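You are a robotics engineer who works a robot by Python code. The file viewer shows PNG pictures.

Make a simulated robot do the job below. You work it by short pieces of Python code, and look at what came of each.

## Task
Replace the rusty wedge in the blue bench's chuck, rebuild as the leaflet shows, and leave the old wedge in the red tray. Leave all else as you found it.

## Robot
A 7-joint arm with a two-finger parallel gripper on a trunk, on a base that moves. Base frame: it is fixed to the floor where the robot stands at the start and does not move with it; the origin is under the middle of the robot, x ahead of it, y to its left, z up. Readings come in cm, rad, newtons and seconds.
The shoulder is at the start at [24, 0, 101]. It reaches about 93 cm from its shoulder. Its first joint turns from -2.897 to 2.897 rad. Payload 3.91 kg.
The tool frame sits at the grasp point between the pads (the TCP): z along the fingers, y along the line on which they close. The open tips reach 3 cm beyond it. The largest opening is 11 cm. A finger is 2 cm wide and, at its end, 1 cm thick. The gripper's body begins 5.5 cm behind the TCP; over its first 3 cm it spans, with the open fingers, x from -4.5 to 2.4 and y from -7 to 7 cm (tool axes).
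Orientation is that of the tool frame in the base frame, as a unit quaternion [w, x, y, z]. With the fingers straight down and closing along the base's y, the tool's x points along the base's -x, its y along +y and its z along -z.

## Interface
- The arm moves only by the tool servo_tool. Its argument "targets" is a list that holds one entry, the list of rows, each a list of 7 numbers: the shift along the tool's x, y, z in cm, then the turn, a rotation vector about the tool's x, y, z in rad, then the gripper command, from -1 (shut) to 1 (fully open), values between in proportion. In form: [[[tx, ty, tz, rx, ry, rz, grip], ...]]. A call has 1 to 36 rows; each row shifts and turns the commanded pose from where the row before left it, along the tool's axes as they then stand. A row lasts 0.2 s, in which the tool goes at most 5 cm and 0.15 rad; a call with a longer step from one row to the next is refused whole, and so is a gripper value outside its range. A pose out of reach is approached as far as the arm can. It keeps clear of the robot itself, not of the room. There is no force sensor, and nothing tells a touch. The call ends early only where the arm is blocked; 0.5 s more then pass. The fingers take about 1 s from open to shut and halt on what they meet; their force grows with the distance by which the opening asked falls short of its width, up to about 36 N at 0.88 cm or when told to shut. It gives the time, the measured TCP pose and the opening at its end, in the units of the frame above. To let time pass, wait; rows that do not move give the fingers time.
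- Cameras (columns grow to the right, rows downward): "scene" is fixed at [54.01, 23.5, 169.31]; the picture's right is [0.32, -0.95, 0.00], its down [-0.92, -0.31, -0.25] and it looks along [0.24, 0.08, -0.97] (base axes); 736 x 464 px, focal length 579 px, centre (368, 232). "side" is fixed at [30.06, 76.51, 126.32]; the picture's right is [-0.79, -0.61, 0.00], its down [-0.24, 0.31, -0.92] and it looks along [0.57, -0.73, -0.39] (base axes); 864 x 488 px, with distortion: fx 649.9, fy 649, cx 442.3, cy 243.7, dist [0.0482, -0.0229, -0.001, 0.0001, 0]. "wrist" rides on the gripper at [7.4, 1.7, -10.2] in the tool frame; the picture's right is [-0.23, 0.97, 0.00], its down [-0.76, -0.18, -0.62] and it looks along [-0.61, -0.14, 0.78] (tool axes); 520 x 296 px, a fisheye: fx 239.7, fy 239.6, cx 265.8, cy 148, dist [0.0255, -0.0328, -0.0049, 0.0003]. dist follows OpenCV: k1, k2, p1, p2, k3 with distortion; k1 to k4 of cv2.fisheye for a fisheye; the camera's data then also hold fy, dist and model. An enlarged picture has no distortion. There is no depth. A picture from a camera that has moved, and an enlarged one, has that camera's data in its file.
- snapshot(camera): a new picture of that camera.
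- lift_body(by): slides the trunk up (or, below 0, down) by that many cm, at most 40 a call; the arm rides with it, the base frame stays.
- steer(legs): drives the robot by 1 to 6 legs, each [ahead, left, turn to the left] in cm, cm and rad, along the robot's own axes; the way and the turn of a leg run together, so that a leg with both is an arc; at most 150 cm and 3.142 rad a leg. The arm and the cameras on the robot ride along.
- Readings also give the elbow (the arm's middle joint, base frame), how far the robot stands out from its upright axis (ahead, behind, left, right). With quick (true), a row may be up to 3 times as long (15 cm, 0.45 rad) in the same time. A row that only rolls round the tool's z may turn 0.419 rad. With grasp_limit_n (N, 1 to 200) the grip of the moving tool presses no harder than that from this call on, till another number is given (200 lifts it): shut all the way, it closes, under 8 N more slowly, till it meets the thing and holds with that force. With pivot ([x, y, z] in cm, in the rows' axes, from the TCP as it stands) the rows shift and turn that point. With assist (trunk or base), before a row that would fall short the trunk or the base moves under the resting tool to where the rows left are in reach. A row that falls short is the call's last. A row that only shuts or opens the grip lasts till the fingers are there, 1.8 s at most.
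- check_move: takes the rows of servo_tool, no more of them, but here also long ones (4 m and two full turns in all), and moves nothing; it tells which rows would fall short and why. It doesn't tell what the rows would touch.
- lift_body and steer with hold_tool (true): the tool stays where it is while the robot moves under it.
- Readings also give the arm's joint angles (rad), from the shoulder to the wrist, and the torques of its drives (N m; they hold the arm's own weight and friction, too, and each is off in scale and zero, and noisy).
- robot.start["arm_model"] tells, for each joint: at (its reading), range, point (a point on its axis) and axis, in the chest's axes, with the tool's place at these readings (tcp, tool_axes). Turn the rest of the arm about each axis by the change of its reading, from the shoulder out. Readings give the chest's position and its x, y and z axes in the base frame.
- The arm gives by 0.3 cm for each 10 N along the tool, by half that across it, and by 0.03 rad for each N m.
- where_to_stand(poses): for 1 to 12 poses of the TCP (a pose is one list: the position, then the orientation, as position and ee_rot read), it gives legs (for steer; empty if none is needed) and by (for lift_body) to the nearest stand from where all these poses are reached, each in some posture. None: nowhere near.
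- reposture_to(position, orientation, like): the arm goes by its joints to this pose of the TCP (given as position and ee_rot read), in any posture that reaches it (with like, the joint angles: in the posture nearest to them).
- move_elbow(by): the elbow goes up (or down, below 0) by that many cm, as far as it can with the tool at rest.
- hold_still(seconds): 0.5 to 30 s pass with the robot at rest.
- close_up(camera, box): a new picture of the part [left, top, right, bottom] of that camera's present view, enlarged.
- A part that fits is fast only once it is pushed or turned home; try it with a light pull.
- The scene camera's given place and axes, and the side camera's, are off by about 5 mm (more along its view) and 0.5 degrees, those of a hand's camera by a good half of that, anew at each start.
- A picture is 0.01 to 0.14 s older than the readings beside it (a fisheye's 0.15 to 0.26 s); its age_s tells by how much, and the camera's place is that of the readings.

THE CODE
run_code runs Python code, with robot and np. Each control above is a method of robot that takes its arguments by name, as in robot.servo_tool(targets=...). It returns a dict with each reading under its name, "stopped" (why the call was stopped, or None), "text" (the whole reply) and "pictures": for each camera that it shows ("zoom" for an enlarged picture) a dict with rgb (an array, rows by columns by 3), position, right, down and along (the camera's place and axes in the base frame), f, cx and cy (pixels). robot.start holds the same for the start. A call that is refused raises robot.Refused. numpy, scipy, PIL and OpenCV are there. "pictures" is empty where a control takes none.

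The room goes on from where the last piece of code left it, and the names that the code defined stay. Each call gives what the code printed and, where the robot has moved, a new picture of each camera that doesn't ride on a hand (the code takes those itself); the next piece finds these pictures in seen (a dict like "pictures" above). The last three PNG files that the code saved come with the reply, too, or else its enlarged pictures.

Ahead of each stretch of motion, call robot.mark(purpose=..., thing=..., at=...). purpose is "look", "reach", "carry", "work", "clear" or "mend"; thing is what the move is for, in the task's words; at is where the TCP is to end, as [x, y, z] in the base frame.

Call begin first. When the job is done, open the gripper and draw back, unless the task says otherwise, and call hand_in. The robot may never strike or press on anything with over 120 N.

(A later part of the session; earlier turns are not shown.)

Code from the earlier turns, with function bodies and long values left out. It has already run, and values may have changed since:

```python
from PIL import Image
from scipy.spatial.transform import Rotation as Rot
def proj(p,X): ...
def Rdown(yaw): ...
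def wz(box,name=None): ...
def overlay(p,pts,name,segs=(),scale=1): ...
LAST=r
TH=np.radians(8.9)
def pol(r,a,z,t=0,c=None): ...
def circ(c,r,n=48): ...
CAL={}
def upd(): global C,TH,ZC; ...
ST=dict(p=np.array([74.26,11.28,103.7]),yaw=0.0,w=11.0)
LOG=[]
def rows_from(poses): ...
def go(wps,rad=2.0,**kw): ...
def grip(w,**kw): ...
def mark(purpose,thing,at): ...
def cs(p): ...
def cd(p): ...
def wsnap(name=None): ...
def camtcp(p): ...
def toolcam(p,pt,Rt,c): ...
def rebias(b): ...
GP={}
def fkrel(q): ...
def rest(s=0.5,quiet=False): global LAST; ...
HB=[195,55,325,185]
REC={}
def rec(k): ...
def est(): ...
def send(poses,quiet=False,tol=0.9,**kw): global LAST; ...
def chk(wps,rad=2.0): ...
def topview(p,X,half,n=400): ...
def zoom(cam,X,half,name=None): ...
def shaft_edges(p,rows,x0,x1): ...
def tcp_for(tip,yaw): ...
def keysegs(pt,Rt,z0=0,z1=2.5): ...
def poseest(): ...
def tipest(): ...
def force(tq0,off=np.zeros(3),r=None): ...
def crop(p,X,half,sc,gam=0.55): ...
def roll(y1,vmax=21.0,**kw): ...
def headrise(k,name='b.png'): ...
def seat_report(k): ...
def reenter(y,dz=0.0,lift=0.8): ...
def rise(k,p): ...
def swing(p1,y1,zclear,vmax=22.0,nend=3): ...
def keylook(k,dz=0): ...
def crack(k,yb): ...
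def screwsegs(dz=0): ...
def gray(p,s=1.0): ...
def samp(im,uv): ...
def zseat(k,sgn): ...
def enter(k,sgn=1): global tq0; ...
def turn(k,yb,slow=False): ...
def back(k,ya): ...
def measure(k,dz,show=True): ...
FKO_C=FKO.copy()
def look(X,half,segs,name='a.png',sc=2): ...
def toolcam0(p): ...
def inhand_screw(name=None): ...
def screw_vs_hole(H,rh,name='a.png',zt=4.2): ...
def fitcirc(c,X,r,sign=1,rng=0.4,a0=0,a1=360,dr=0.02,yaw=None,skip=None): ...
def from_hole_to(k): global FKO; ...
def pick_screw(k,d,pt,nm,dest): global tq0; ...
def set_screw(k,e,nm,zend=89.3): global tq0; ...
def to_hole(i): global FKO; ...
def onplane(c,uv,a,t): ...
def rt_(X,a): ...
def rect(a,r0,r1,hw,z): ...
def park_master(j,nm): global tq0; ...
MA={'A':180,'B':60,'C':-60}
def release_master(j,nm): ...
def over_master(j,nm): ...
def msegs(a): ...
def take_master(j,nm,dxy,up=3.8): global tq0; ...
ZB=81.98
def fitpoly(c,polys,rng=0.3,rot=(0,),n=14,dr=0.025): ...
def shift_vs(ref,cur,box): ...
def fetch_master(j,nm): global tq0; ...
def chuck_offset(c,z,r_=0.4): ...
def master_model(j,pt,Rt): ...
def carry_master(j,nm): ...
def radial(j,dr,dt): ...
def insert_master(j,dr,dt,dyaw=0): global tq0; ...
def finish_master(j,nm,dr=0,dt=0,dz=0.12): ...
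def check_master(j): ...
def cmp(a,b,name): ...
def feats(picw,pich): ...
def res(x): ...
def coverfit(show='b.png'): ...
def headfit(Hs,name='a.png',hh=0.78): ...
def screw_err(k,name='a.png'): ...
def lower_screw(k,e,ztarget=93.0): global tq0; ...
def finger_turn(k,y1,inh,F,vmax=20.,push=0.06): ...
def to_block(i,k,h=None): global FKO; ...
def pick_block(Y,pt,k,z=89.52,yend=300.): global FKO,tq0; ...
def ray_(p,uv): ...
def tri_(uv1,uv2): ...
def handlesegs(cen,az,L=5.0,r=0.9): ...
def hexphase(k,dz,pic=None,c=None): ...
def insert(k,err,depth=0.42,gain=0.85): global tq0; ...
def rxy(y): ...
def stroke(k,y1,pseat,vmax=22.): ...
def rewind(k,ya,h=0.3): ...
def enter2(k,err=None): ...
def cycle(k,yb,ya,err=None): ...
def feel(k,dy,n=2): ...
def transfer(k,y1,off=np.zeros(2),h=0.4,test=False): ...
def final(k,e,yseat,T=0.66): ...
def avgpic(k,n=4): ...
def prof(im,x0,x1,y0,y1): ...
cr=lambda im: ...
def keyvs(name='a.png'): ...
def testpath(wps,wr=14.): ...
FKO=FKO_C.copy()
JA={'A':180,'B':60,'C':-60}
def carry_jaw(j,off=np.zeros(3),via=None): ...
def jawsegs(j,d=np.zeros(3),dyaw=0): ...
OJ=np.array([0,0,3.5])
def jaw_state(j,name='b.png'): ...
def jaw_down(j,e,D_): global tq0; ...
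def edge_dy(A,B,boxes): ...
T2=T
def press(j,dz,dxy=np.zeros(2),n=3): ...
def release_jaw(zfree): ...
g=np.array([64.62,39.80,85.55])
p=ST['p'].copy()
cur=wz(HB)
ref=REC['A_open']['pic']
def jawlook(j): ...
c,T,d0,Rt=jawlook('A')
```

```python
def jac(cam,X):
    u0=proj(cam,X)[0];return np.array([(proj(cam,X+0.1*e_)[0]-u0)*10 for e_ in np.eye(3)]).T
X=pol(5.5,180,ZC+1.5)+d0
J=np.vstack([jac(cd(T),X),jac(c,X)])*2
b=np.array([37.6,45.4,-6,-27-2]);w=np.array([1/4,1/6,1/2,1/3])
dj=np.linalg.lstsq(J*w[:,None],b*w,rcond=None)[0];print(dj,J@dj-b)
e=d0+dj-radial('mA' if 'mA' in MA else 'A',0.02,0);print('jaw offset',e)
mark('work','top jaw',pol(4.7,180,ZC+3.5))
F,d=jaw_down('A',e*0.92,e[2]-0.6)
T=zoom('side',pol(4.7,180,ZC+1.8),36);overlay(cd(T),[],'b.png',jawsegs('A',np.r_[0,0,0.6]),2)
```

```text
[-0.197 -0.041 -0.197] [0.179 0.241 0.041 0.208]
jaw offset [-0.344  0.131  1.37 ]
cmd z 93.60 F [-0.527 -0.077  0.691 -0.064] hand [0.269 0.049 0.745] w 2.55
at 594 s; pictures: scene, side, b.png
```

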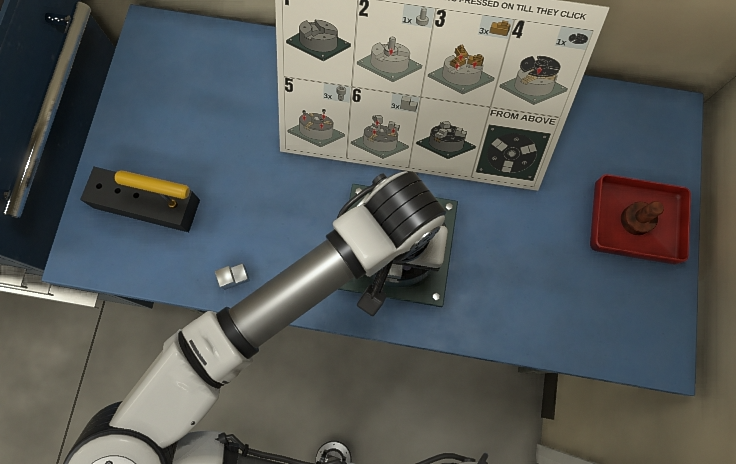

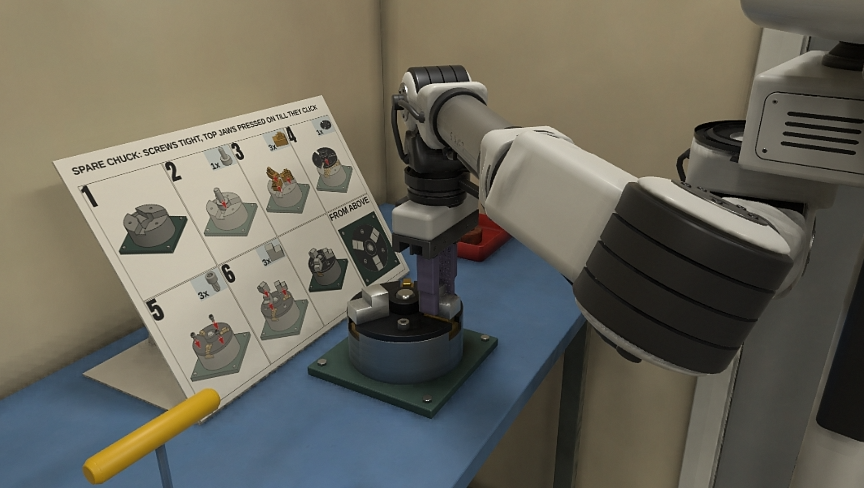

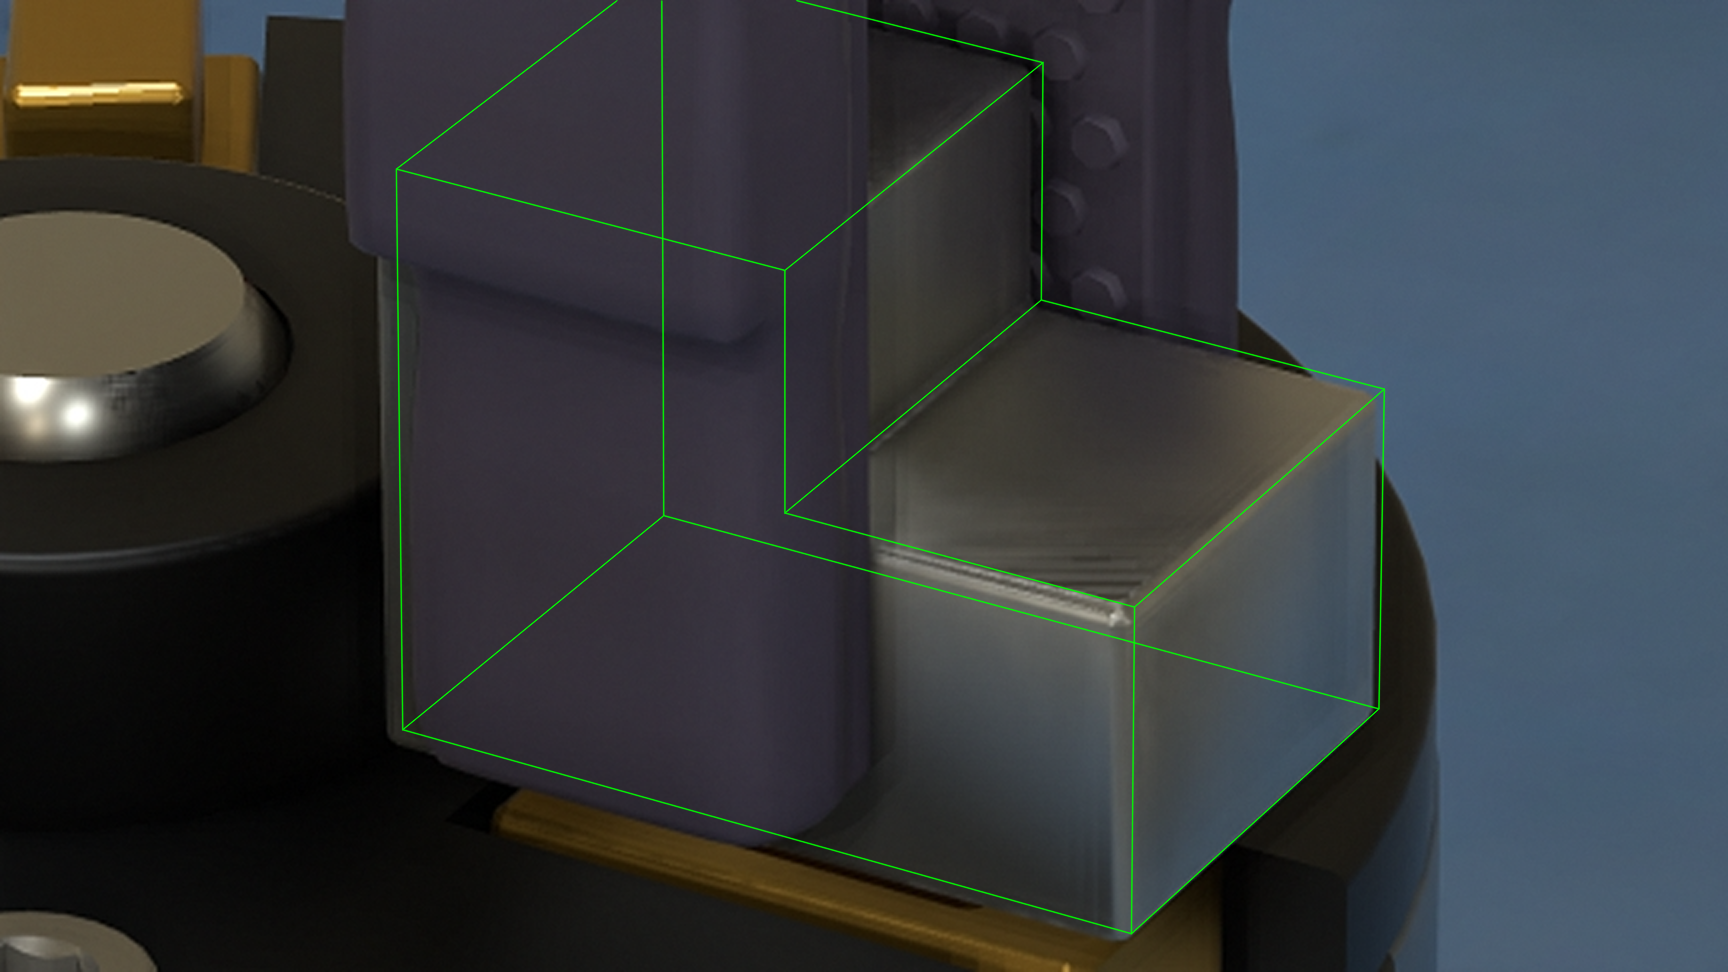

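```python
z0=ST['p'][2]
F,d=press('A',1.45,[-0.05,-0.01],5)
Ta=zoom('side',pol(4.7,180,ZC+1.8),36);overlay(cd(Ta),[],'a.png',jawsegs('A'),2)
if F[2]<30:
    p=ST['p'].copy();send([(np.r_[p[:2],z0-a],ST['yaw'],0) for a in(0.97,0.57,0.37,0.26)],quiet=True,tol=1.6);F,d=jaw_state('A')
    Tb=zoom('side',pol(4.7,180,ZC+1.8),36);overlay(cd(Tb),[],'b.png',jawsegs('A'),2)
    print(edge_dy(Ta,Tb,[(640,660,225,262),(480,500,315,360)]))
```

```text
cmd z 92.15 F [ 0.124 -2.399 27.021 -0.011] hand [0.312 0.104 0.114] w 2.55
cmd z 93.34 F [ 0.325 -0.398 -3.747 -0.076] hand [0.179 0.046 0.194] w 2.55
[np.float64(-1.51), np.float64(-1.44)]
at 596 s; pictures: scene, side, a.png, b.png
```

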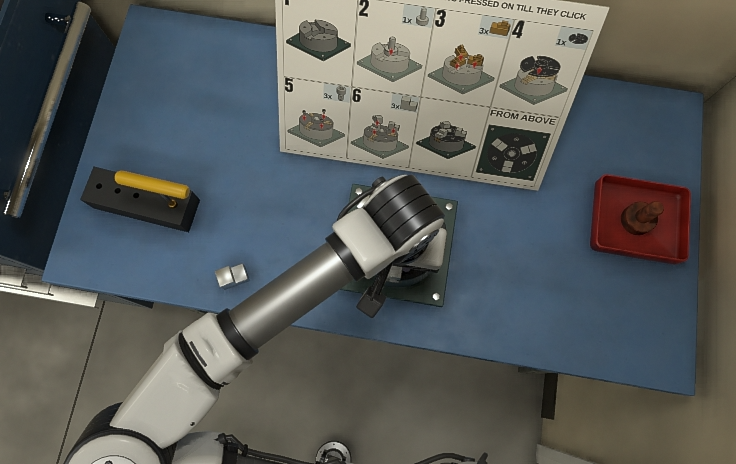

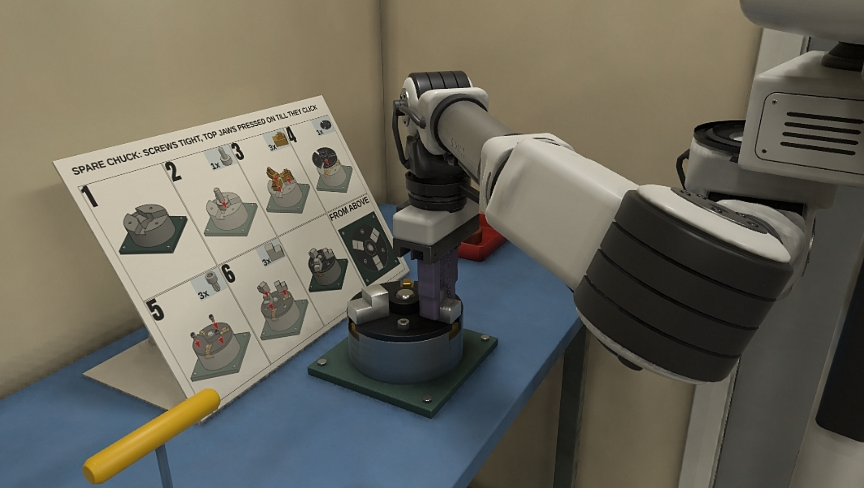

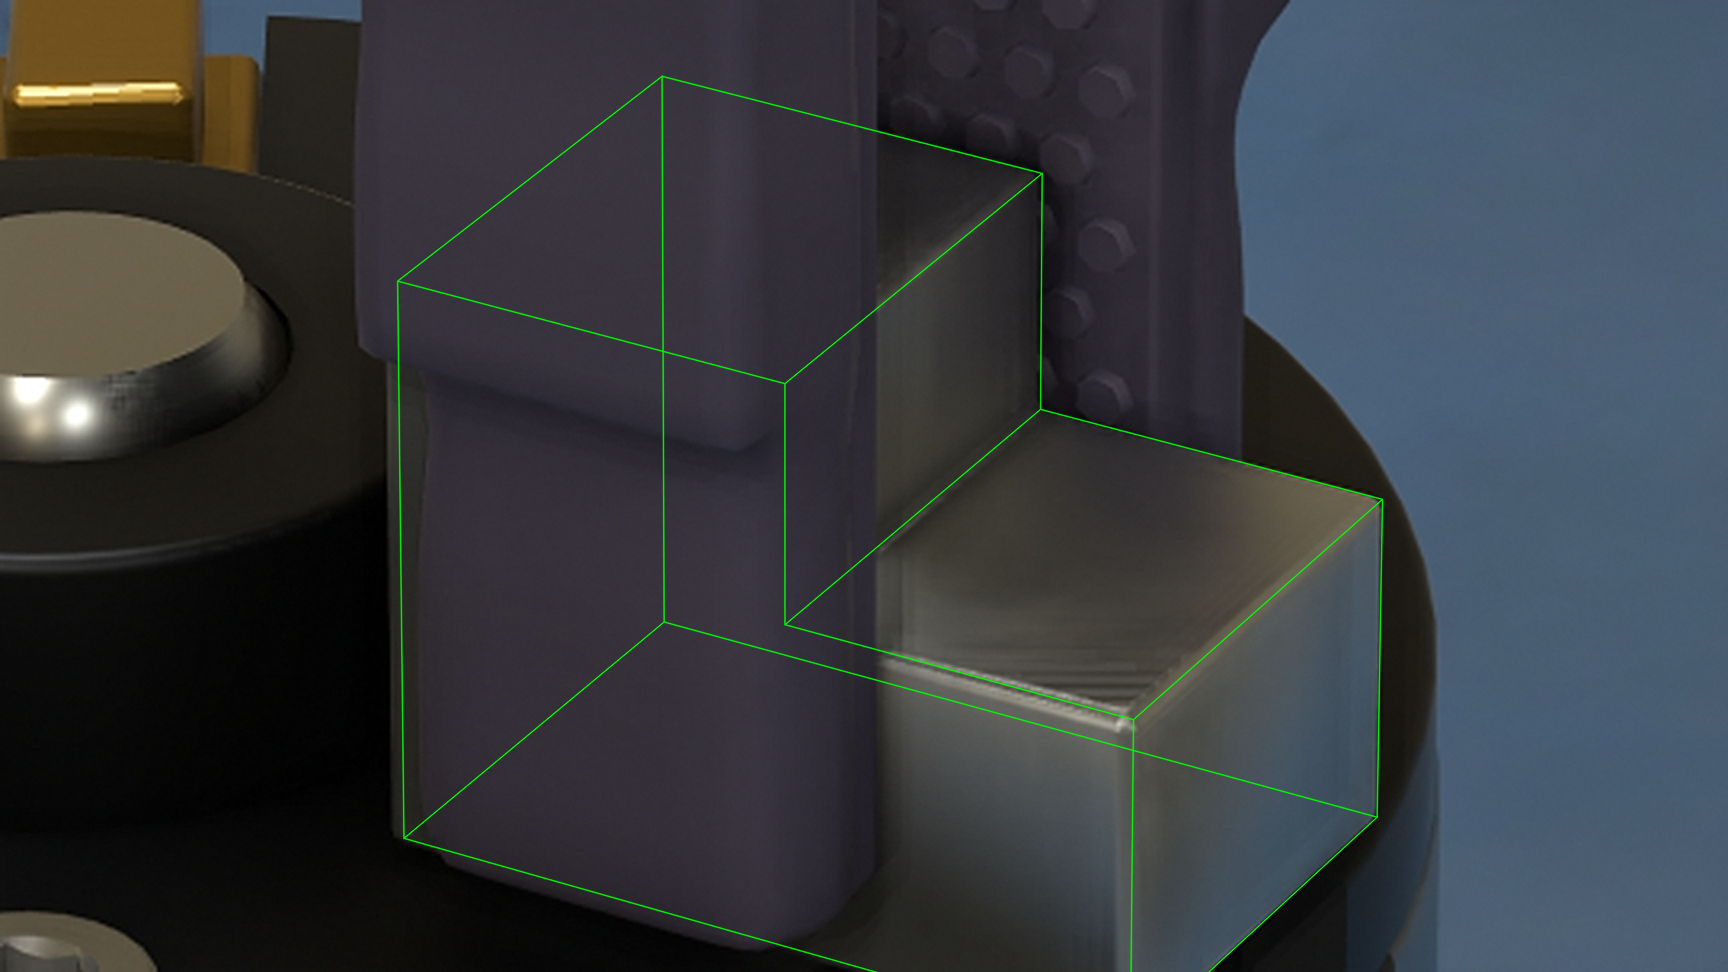

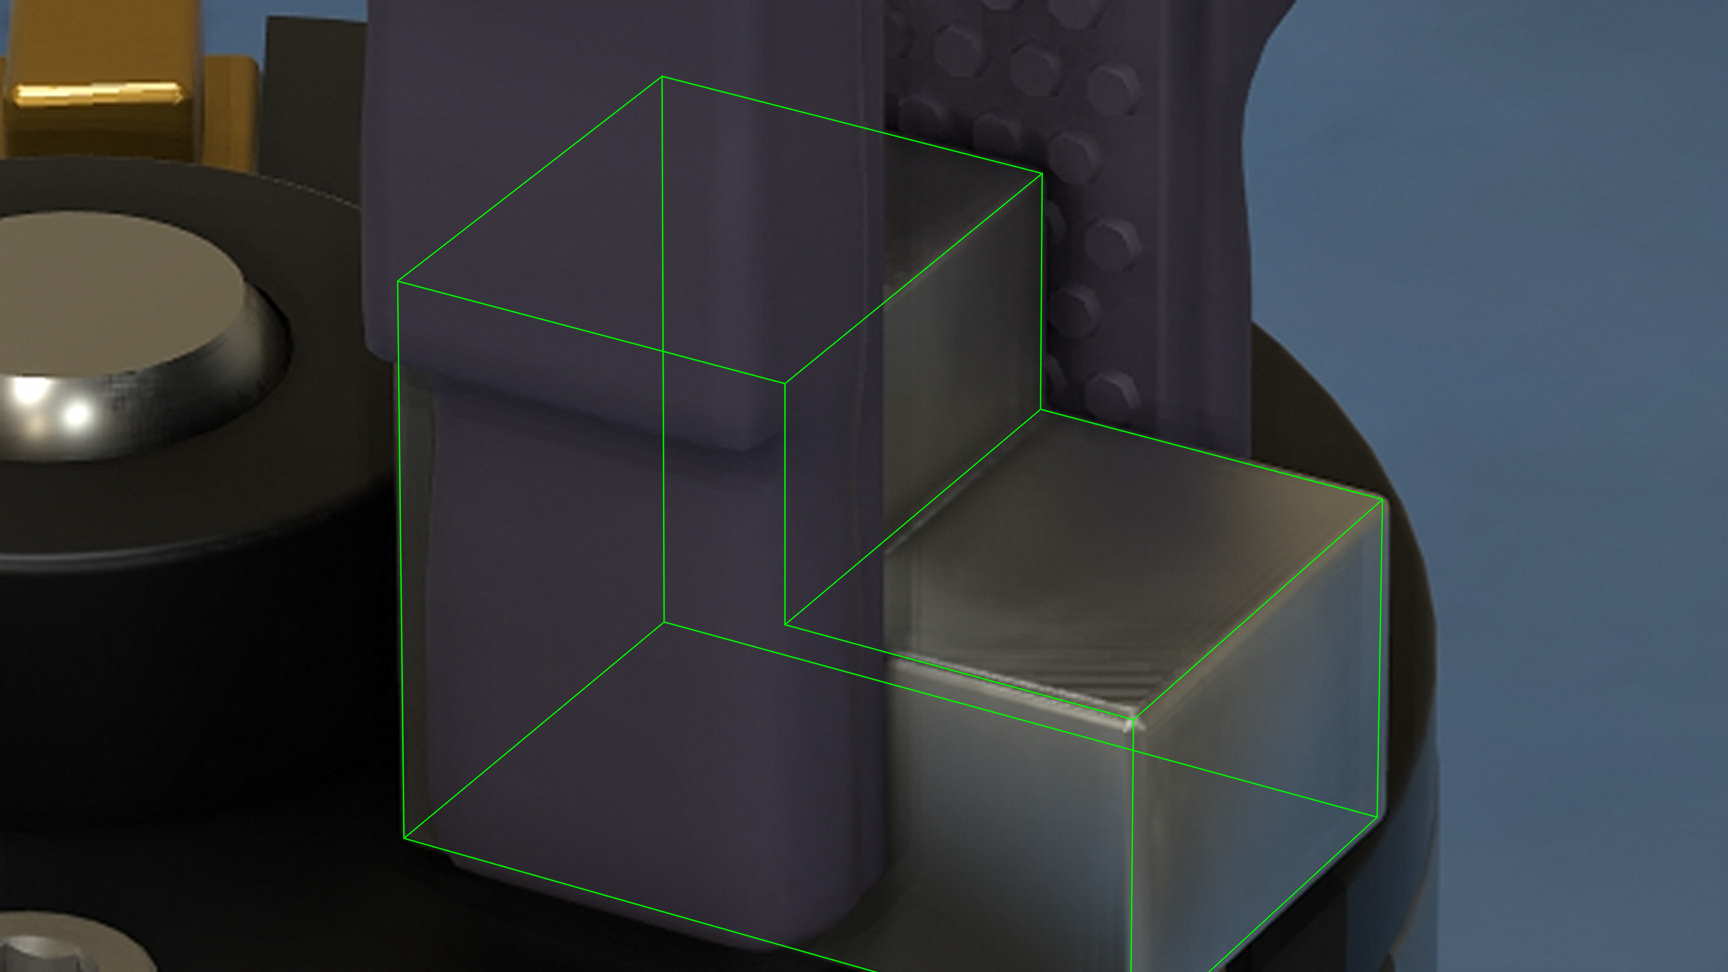

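```python
send([(ST['p']+[0,0,0.14],ST['yaw'],0)],quiet=True);F,d=jaw_state('A')
Tb=zoom('side',pol(4.7,180,ZC+1.8),36);overlay(cd(Tb),[],'b.png',jawsegs('A'),2)
print(edge_dy(Ta,Tb,[(640,660,215,262),(480,500,305,360)]))
# the last jaw: where it lies, and from where it can be reached
TC=zoom('scene',np.array([62.27,47.96,83.5]),26)
def jawat(cen,yaw):
    # model of jaw C moved so that its grip point is at cen (bottom on the bench), turned to hand yaw
    return jawsegs('C',np.r_[cen[:2],ZB]-pol(4.7,-60,ZC),np.radians(yaw)-(TH+np.radians(120)))
overlay(cs(TC),[],'a.png',jawat(np.array([62.27,47.96]),129.5),2)
qq=lambda y:list(np.roll(Rot.from_matrix(Rdown(np.radians(y))).as_quat(),1))
print(robot.where_to_stand(poses=[[62.27,47.96,85.5]+qq(129.5),list(pol(4.7,-60,ZC+3.5))+qq(129)])['text'])
```

```text
cmd z 93.48 F [  0.22   -0.023 -10.049  -0.066] hand [0.145 0.013 0.196] w 2.55
[np.float64(-2.15), np.float64(-2.26)]
legs: []
by: 0.0
at 596 s; pictures: scene, side, b.png, a.png
```

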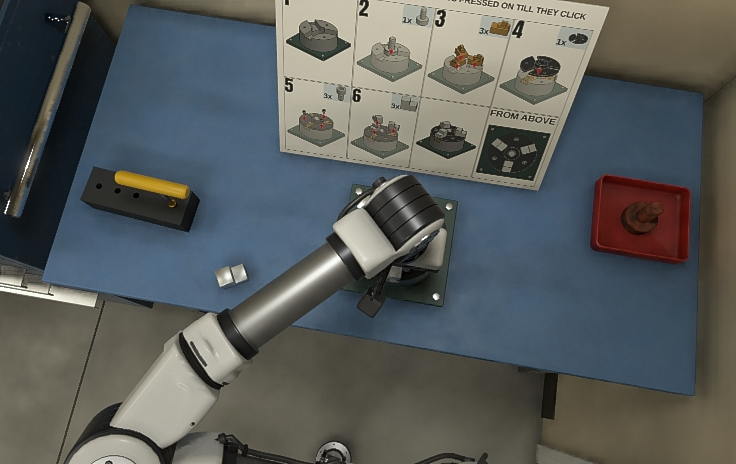

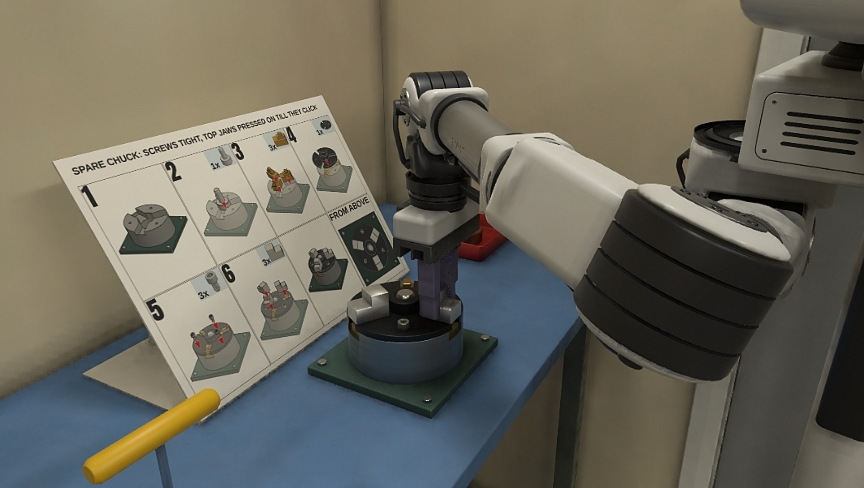

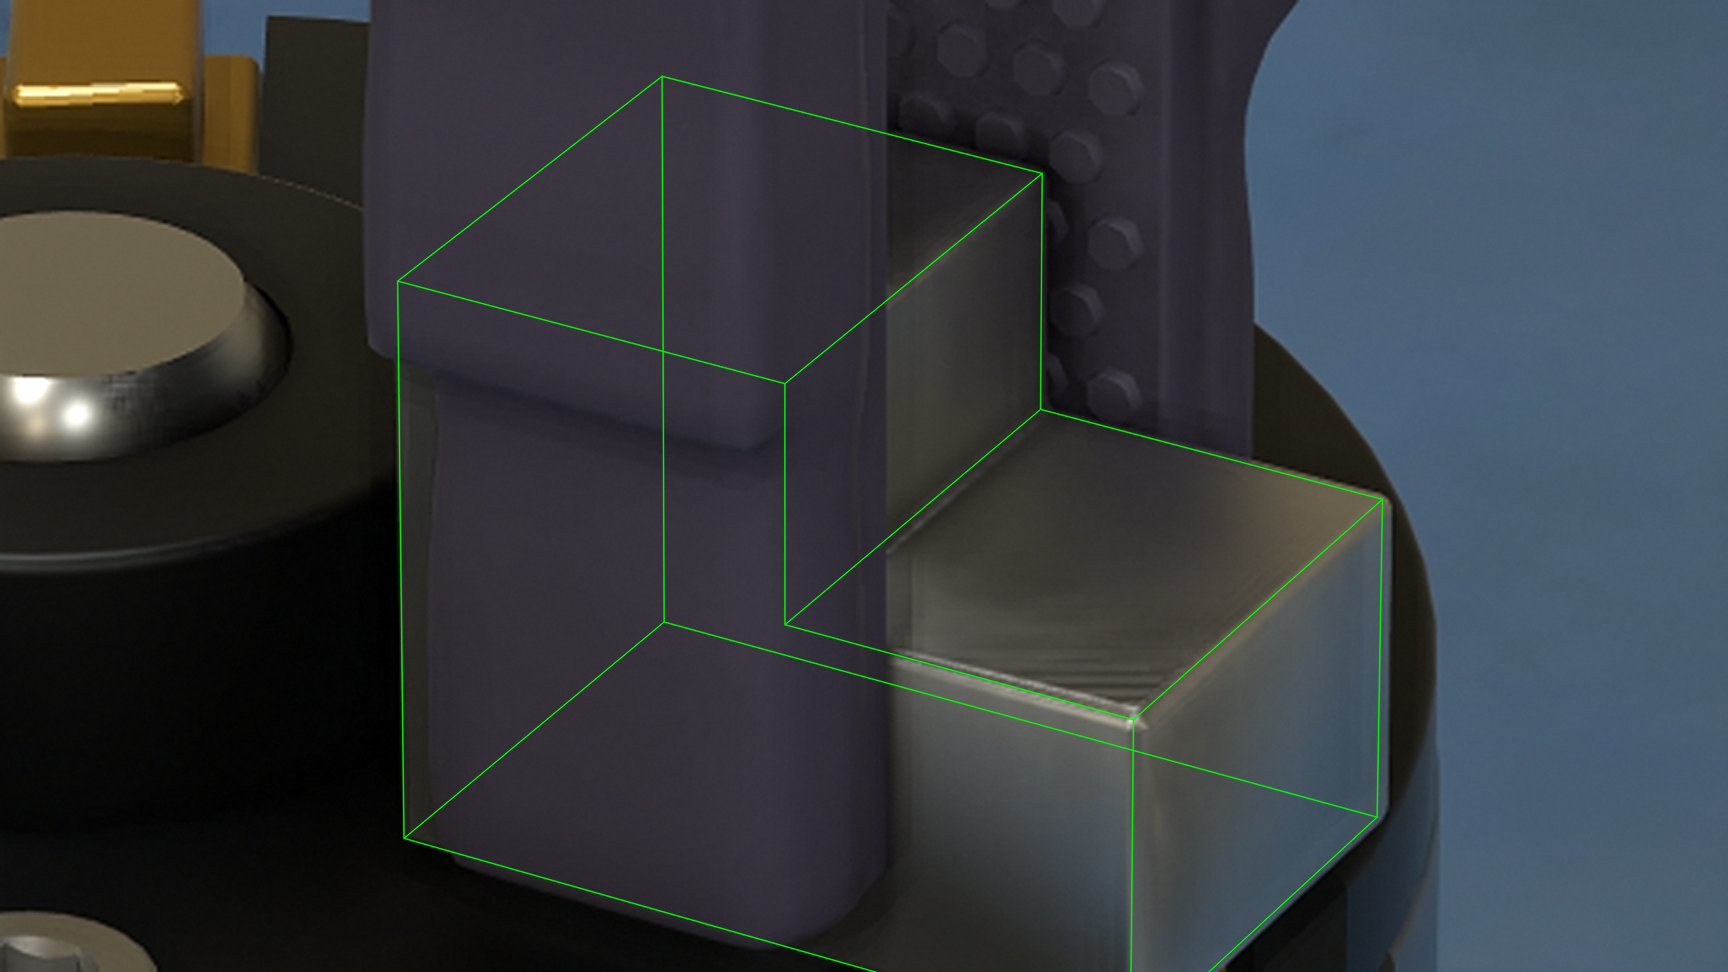

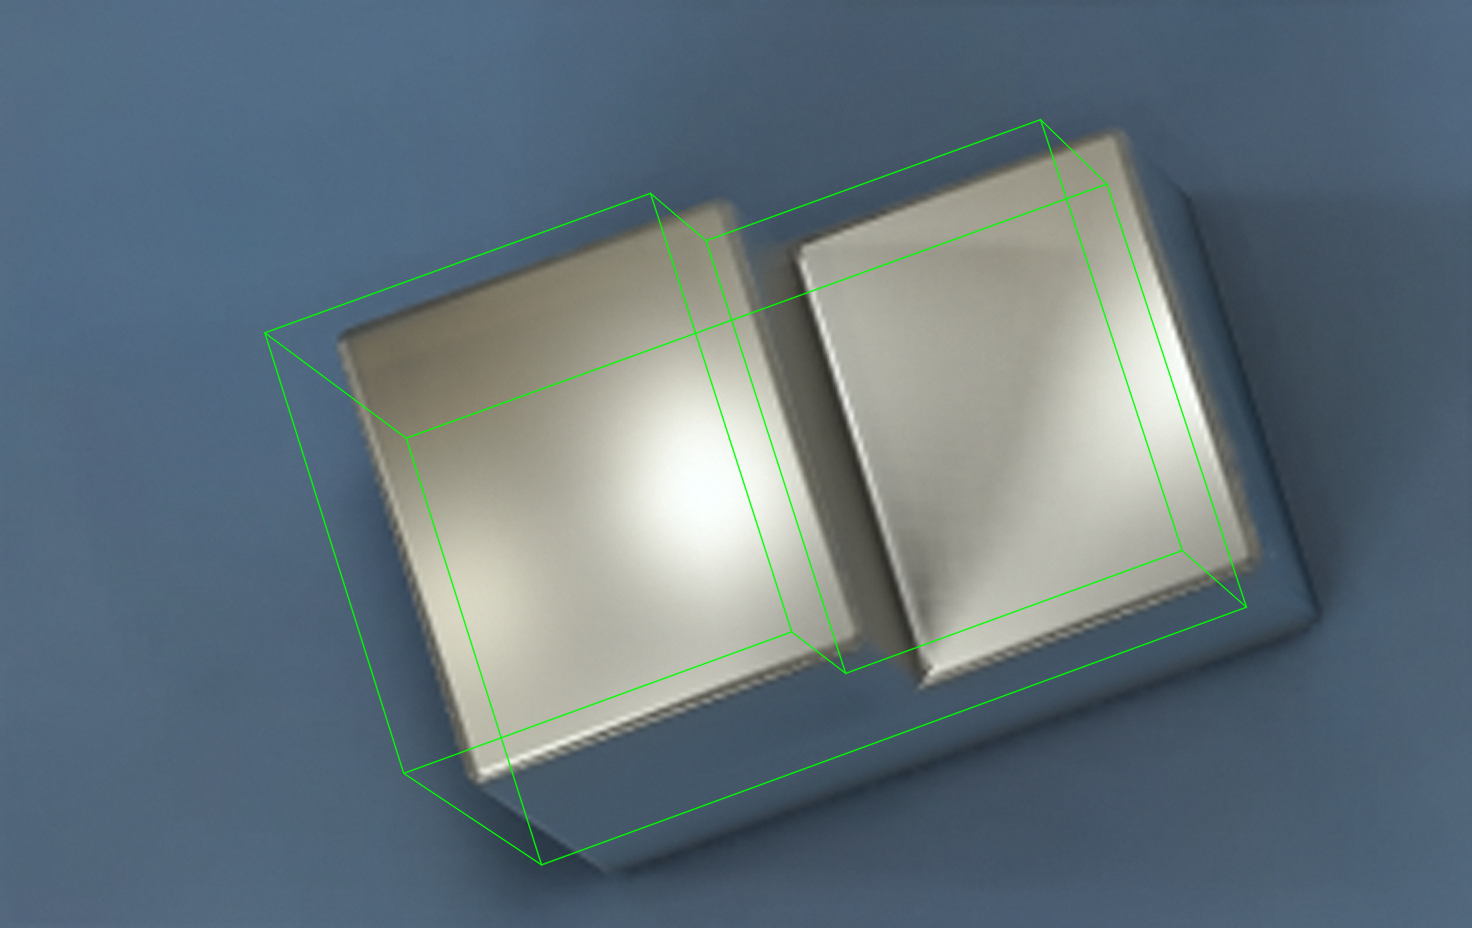

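```python
release_jaw(93.15)
p=ST['p'].copy();CJ=np.array([62.37,47.58])
mark('reach','top jaw',np.r_[CJ,85.5])
go([(p+[0,0,3.2],None,None,1.8),(p+[-0.5,1.5,5.6],20,None,2.5)],rad=2.0,quiet=True)
before=LAST;pb=np.mean([before['position'],camtcp(wsnap())[0]],0)
r=robot.steer(legs=[[-5,0,0]]);print(r['text']);LAST=r
pa=np.mean([r['position'],camtcp(wsnap())[0]],0)
print(pa-pb,before['robot x, y, heading'],r['robot x, y, heading'],fkrel(r['joint angles'])-fkrel(before['joint angles']))
```

```text
time: 600.0
position: [65.44, 26.53, 98.87]
ee_rot: [0.002, -0.171, 0.985, -0.001]
gripper_width: 4.28
joint angles: [-1.831, 1.887, 1.138, 2.265, 1.052, 1.674, 2.265]
joint torques: [-0.83, 11.8, -7.69, -3.99, -0.02, -0.07, 0.04]
elbow: [33.22, 41.94, 113.62]
trunk travel left (down, up): [-52.6, 15.6]
robot x, y, heading: [14.76, 8.34, -0.001]
stands out: [55.6, 34.0, 41.1, 34.0]
chest position: [28.65, 8.48, 101.16]
chest axes: [[1.0, 0.0017, 0.0004], [-0.0017, 1.0, 0.0], [-0.0004, 0.0, 1.0]]
[-4.945 -0.021  0.01 ] [19.92, 8.71, -0.002] [14.76, 8.34, -0.001] [ 0.036 -0.053  0.   ]
at 600 s; pictures: scene, side
```

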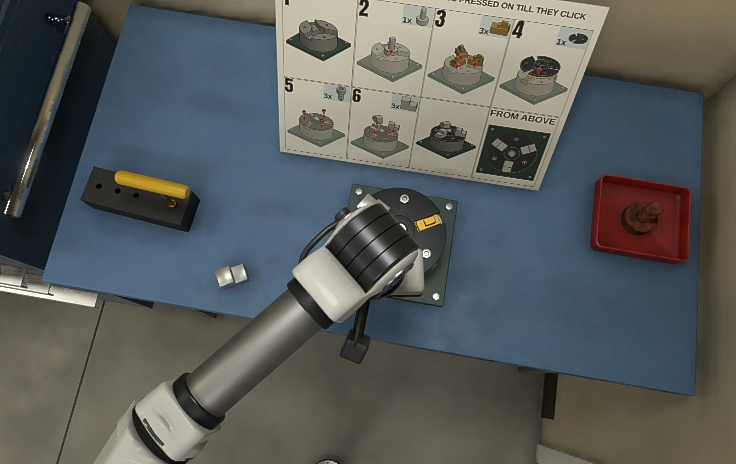

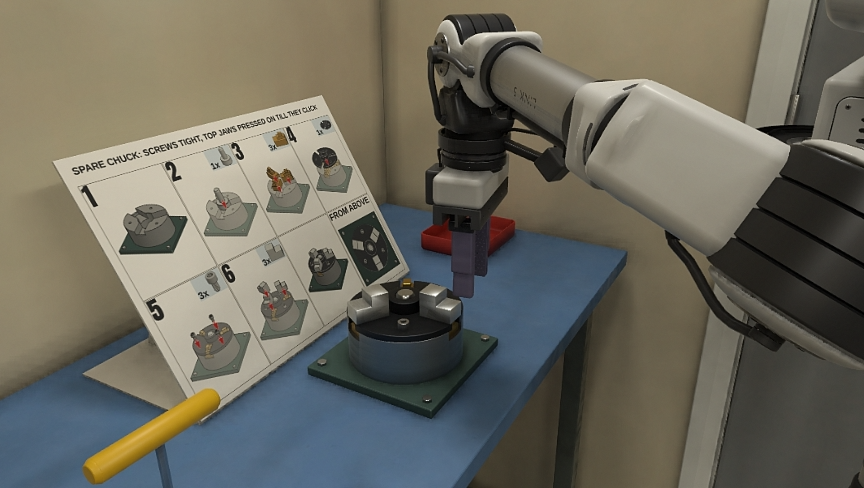

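```python
dP=np.array([-4.97,0.01,0.0]);ST['p']=ST['p']+dP;FKO_C2=FKO_C+dP;FKO=FKO_C2.copy()
print(np.array(LAST['position'])-ST['p'],est()-ST['p'])
he=tri_((187,192),(215,398));print('handle end',he,np.linalg.norm(he[:2]-CJ))
p=ST['p'].copy();g=np.r_[CJ+[0.08,-0.15],85.5]
wps=[(np.r_[g[:2]+[0,-3],97.5],122,4.4,4.0),(np.r_[g[:2],93],129.3,None,3.0),(np.r_[g[:2],88.7],None,None,1.8)]
ps=pathq(wps,3.0,wr=14.);t=robot.check_move(targets=[rows_from(ps+[(g+[0,0,1.5],129.3,4.4),(g-[0,0,0.3],129.3,4.4)])])['text'];print(t)
if 'every row is in reach' in t and np.linalg.norm(he[:2]-CJ)>9.3:
    send(ps,quick=True);rest()
    pt,Rt=poseest();cur=wz([185,30,335,180]);c=toolcam(cur,pt,Rt,CAL['c']['wrist']);overlay(c,[],'a.png',jawat(CJ,129.5),2);print(pt)
```

```text
[-0.161  0.297  0.12 ] [-0.253  0.308 -0.034]
handle end [69.857 54.353 95.413] 10.095715639254639
every row is in reach
t 603.8 cmd [62.45 47.43 88.7 ] 129.3 err [-0.18  0.2  -0.11] [ 0.    -0.004 -0.006] fk [-0.006  0.388 -0.184] w 4.28 q [-2.019, 1.84, 1.543, 1.941, 1.312, 1.494, 0.976] tq [-0.46, 14.59, -9.45, -2.69, 0.02, -0.07, 0.0] elb [26.68, 41.32, 110.63]
rest t 604.3 err [-0.18  0.2  -0.11] [ 0.    -0.004 -0.006] w 4.28 q [-2.019, 1.84, 1.543, 1.941, 1.312, 1.494, 0.976] tq [-0.75, 14.72, -9.68, -2.2, -0.01, -0.1, 0.02]
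[62.405 47.798 88.667]
at 604 s; pictures: scene, side, a.png
```

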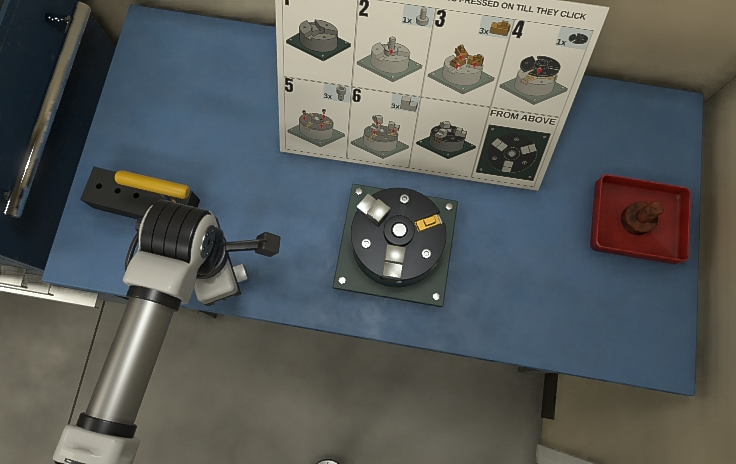

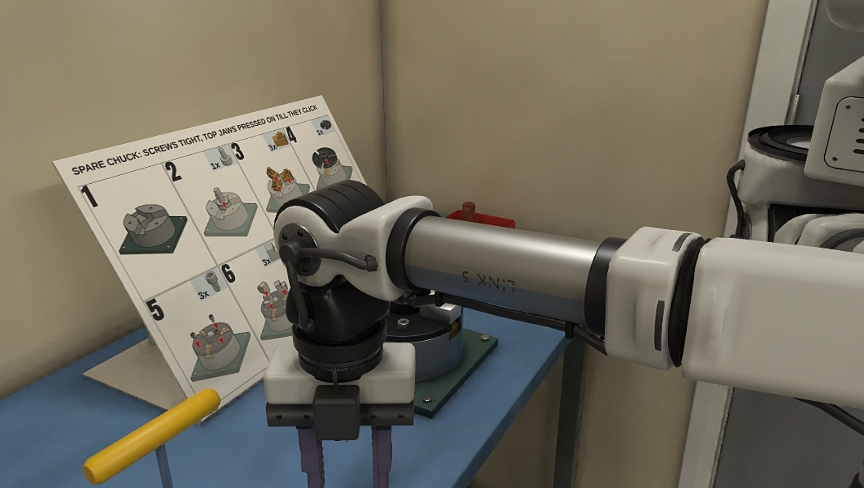

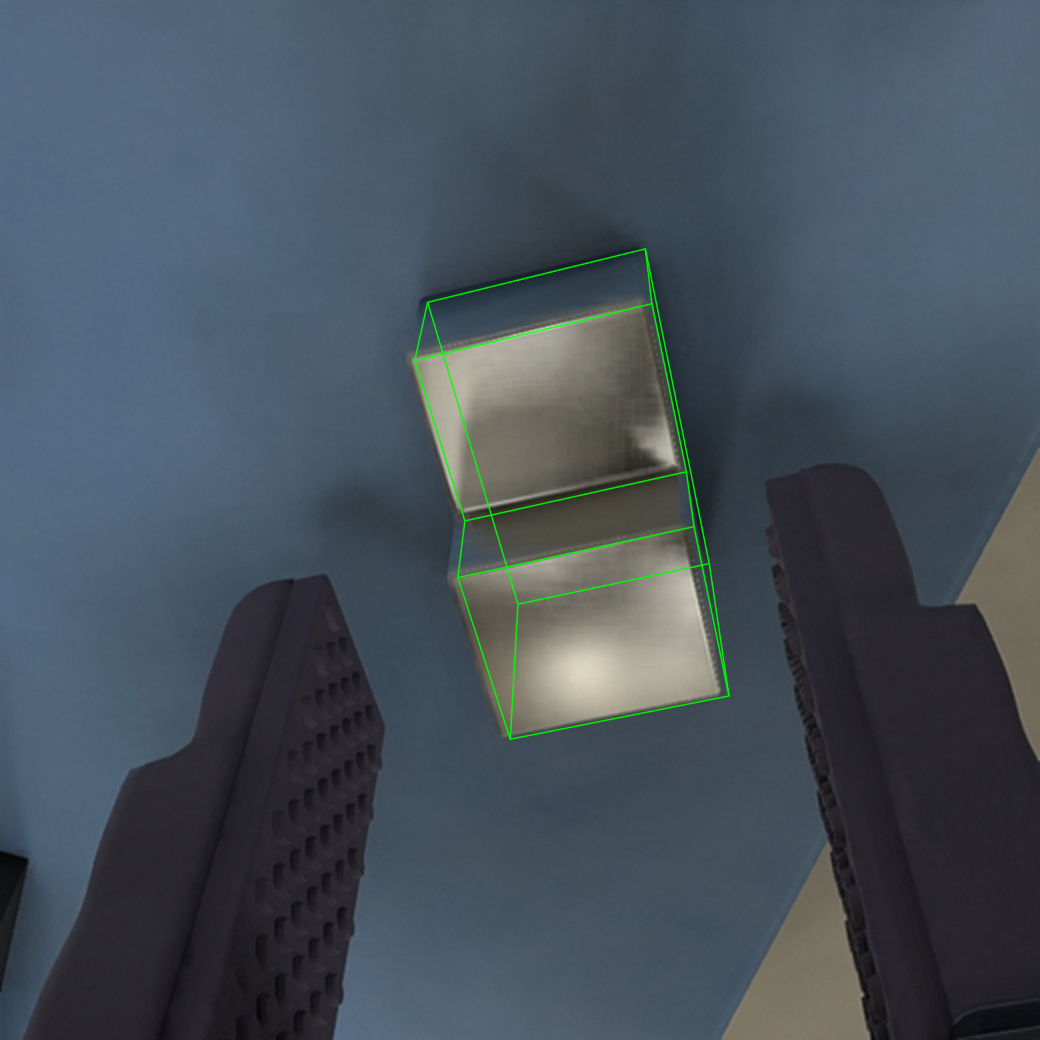

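```python
tq0=np.mean([l[7] for l in LOG[-2:]],0)
g=ST['p']+[0.02,-0.19,-3.17]
go([(g+[0,0,1.2],129.6,4.0,1.5),(g,None,3.7,0.9)],quiet=True);print(force(tq0,OJ),poseest()[0])
grip(0)
if not 2.45<LAST['gripper_width']<2.7: raise RuntimeError('bad grip')
GP['C']=(GP['C'][0],129.2)
carry_jaw('C',np.array([0.1,-0.15,0]))
c,T,d0,Rt=jawlook('C')
```

```text
[-0.323 -0.184 -0.172 -0.032] [62.501 47.492 85.503]
t 606.2 cmd [62.47 47.24 85.53] 129.6 err [-0.06  0.26 -0.1 ] [ 0.004 -0.002 -0.005] fk [ 0.058  0.317 -0.156] w 2.59 q [-2.011, 1.805, 1.599, 1.963, 1.367, 1.452, 0.949] tq [-0.6, 15.38, -9.86, -1.87, 0.0, -0.14, 0.03] elb [26.73, 41.59, 109.49]
t 610.1 cmd [78.424 21.836 94.368] 129.2 err [-0.144  0.304  0.252] [-0.001 -0.006 -0.007] fk [-0.115  0.269  0.062] w 2.59 q [-1.405, 1.906, 1.393, 2.026, 1.196, 1.573, 0.243] tq [-0.9, 13.84, -9.29, -2.94, 0.06, -0.14, 0.03] elb [47.32, 41.05, 113.43]
rest t 610.6 err [-0.144  0.294  0.212] [-0.001 -0.006 -0.007] w 2.59 q [-1.405, 1.906, 1.393, 2.028, 1.196, 1.573, 0.243] tq [-0.81, 13.65, -9.44, -3.3, -0.01, -0.08, 0.05]
hand [-0.068  0.095  1.553]
at 611 s; pictures: scene, side, a.png, b.png
```

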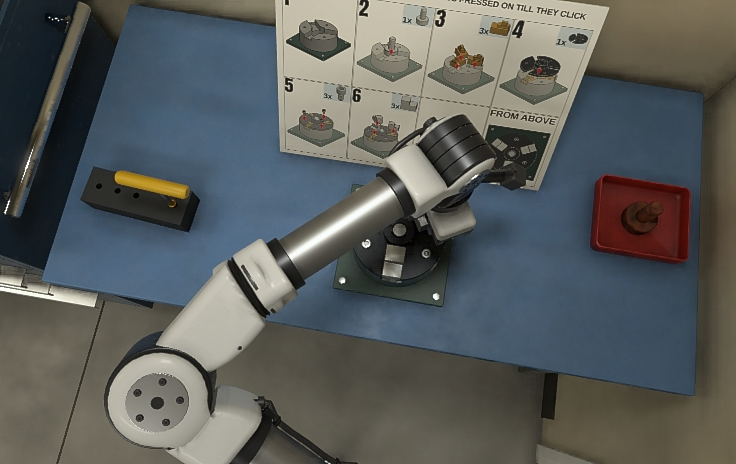

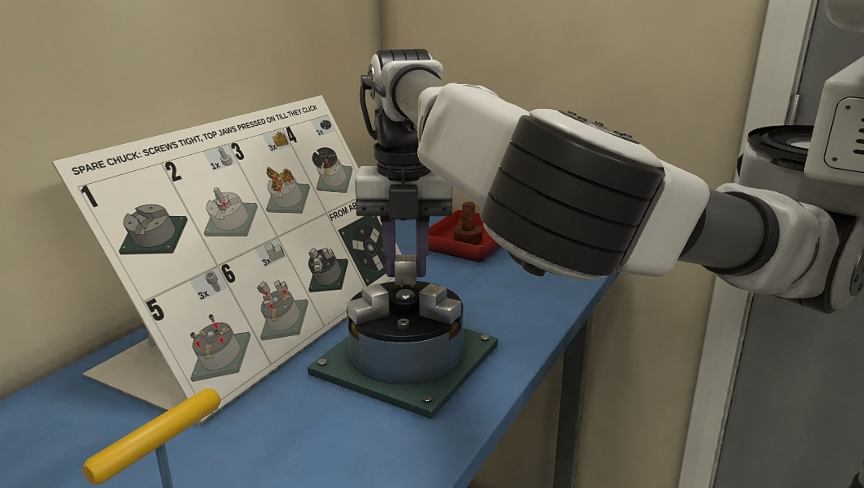

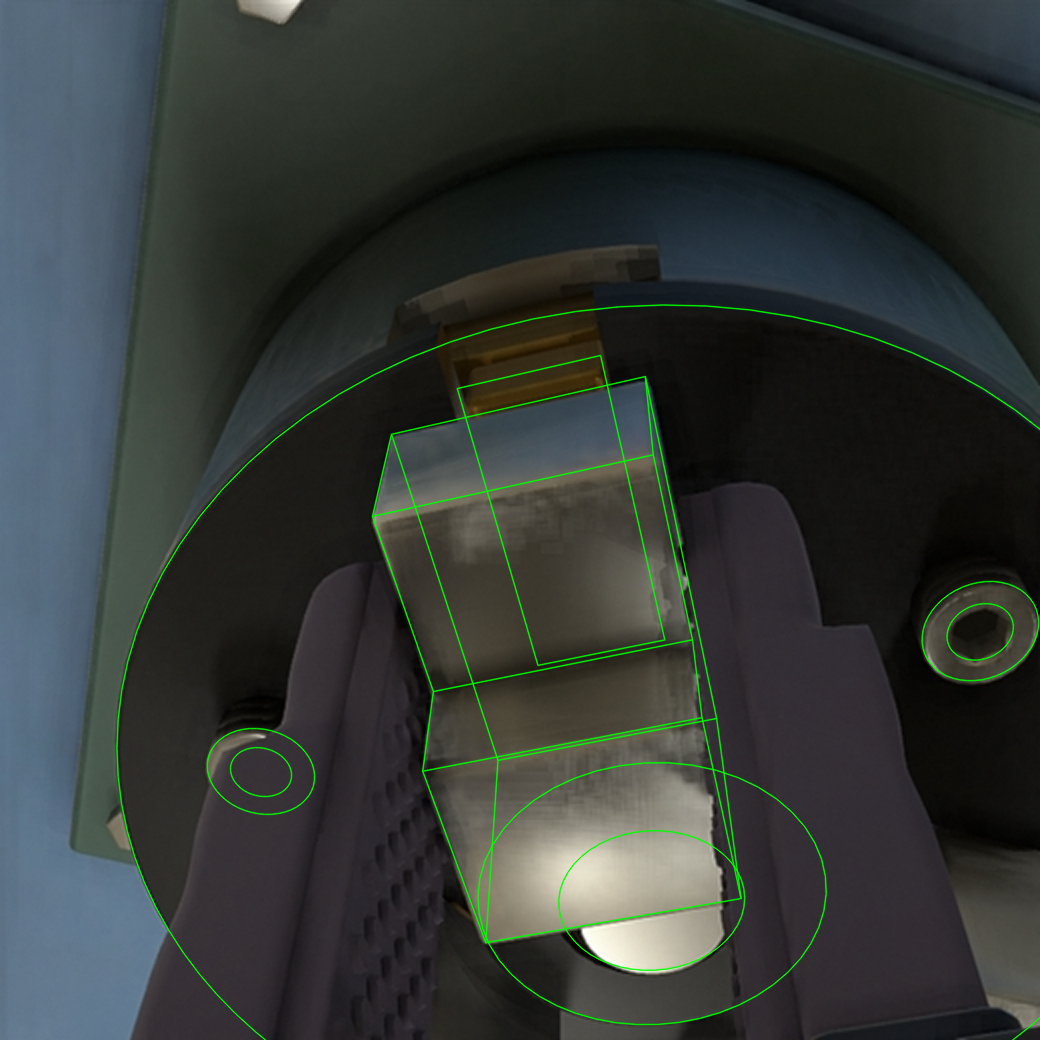

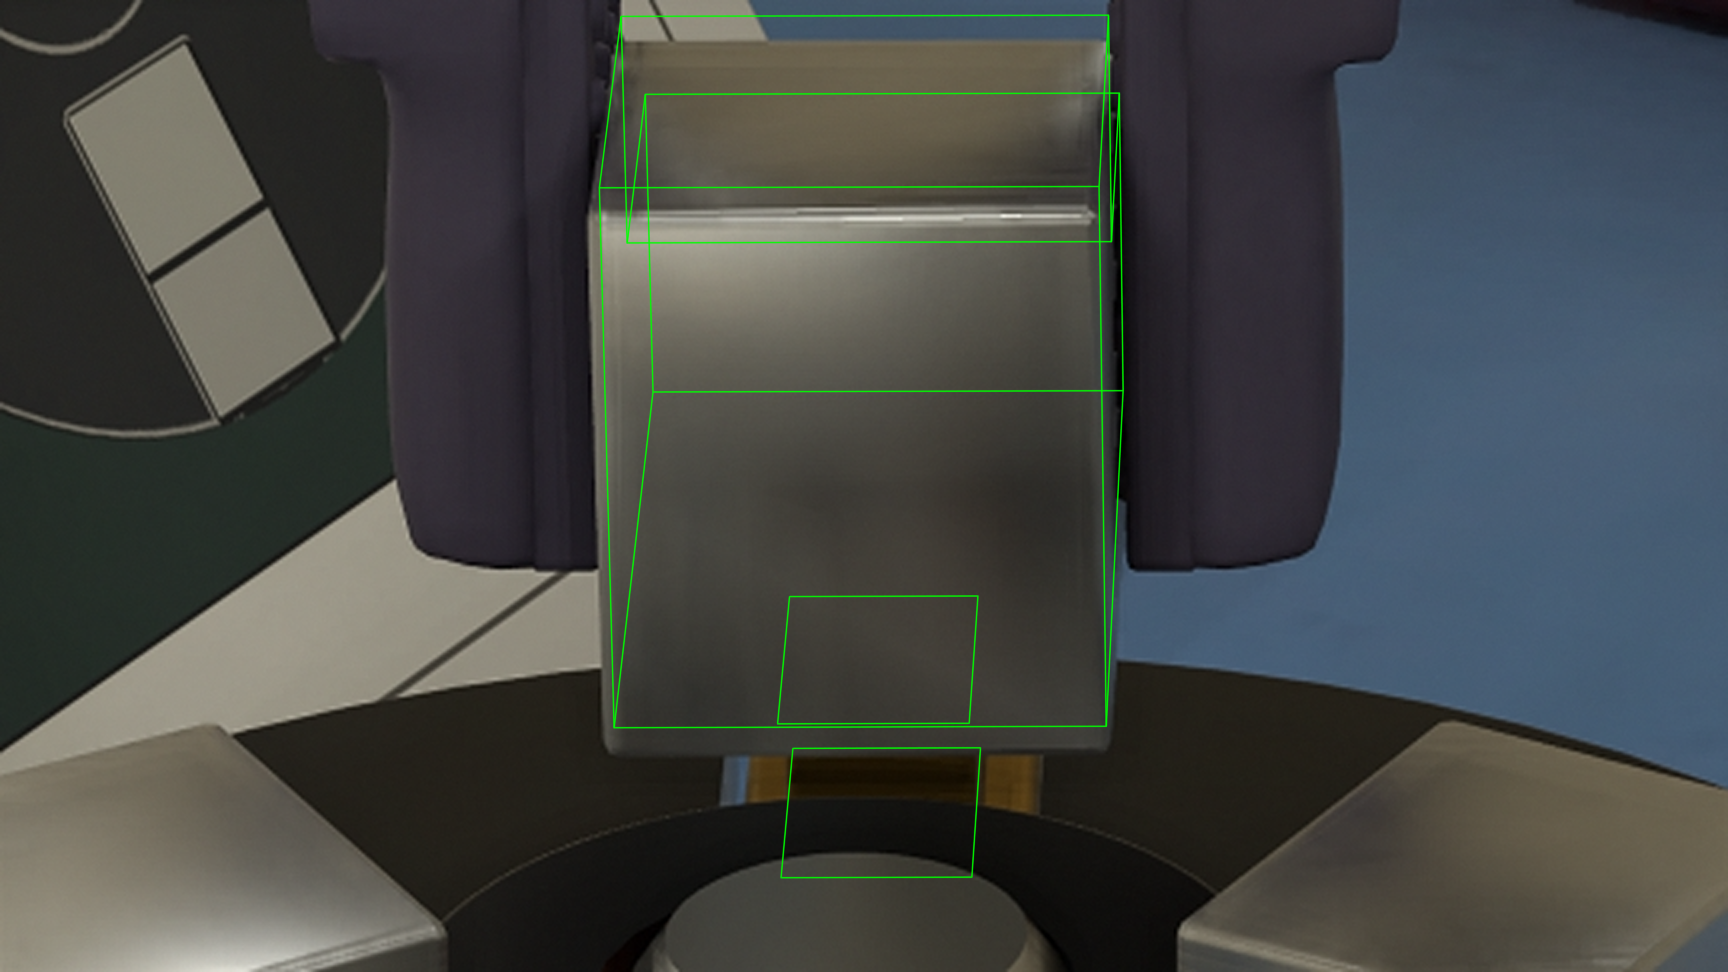

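```python
X=pol(4.2,-60,ZC+1.5)+d0
J=np.vstack([jac(cd(T),X),jac(c,X)])*2
b=np.array([-3-6,26-3,0,-1]);dj=np.linalg.lstsq(J*w[:,None],b*w,rcond=None)[0];print(dj,J@dj-b)
e=d0+dj;print('jaw offset',e)
mark('work','top jaw',pol(4.7,-60,ZC+3.5))
F,d=jaw_down('C',e*0.85,e[2]-0.6)
T=zoom('side',pol(4.7,-60,ZC+1.8),36);overlay(cd(T),[],'b.png',jawsegs('C',np.r_[0,0,0.6]),2)
```

```text
[-0.018  0.069 -0.106] [ 3.146  0.944 -1.466  0.85 ]
jaw offset [-0.086  0.164  1.447]
cmd z 93.52 F [ 0.463 -0.834  4.58  -0.057] hand [ 0.05  -0.016  0.873] w 2.59
at 612 s; pictures: scene, side, b.png
```

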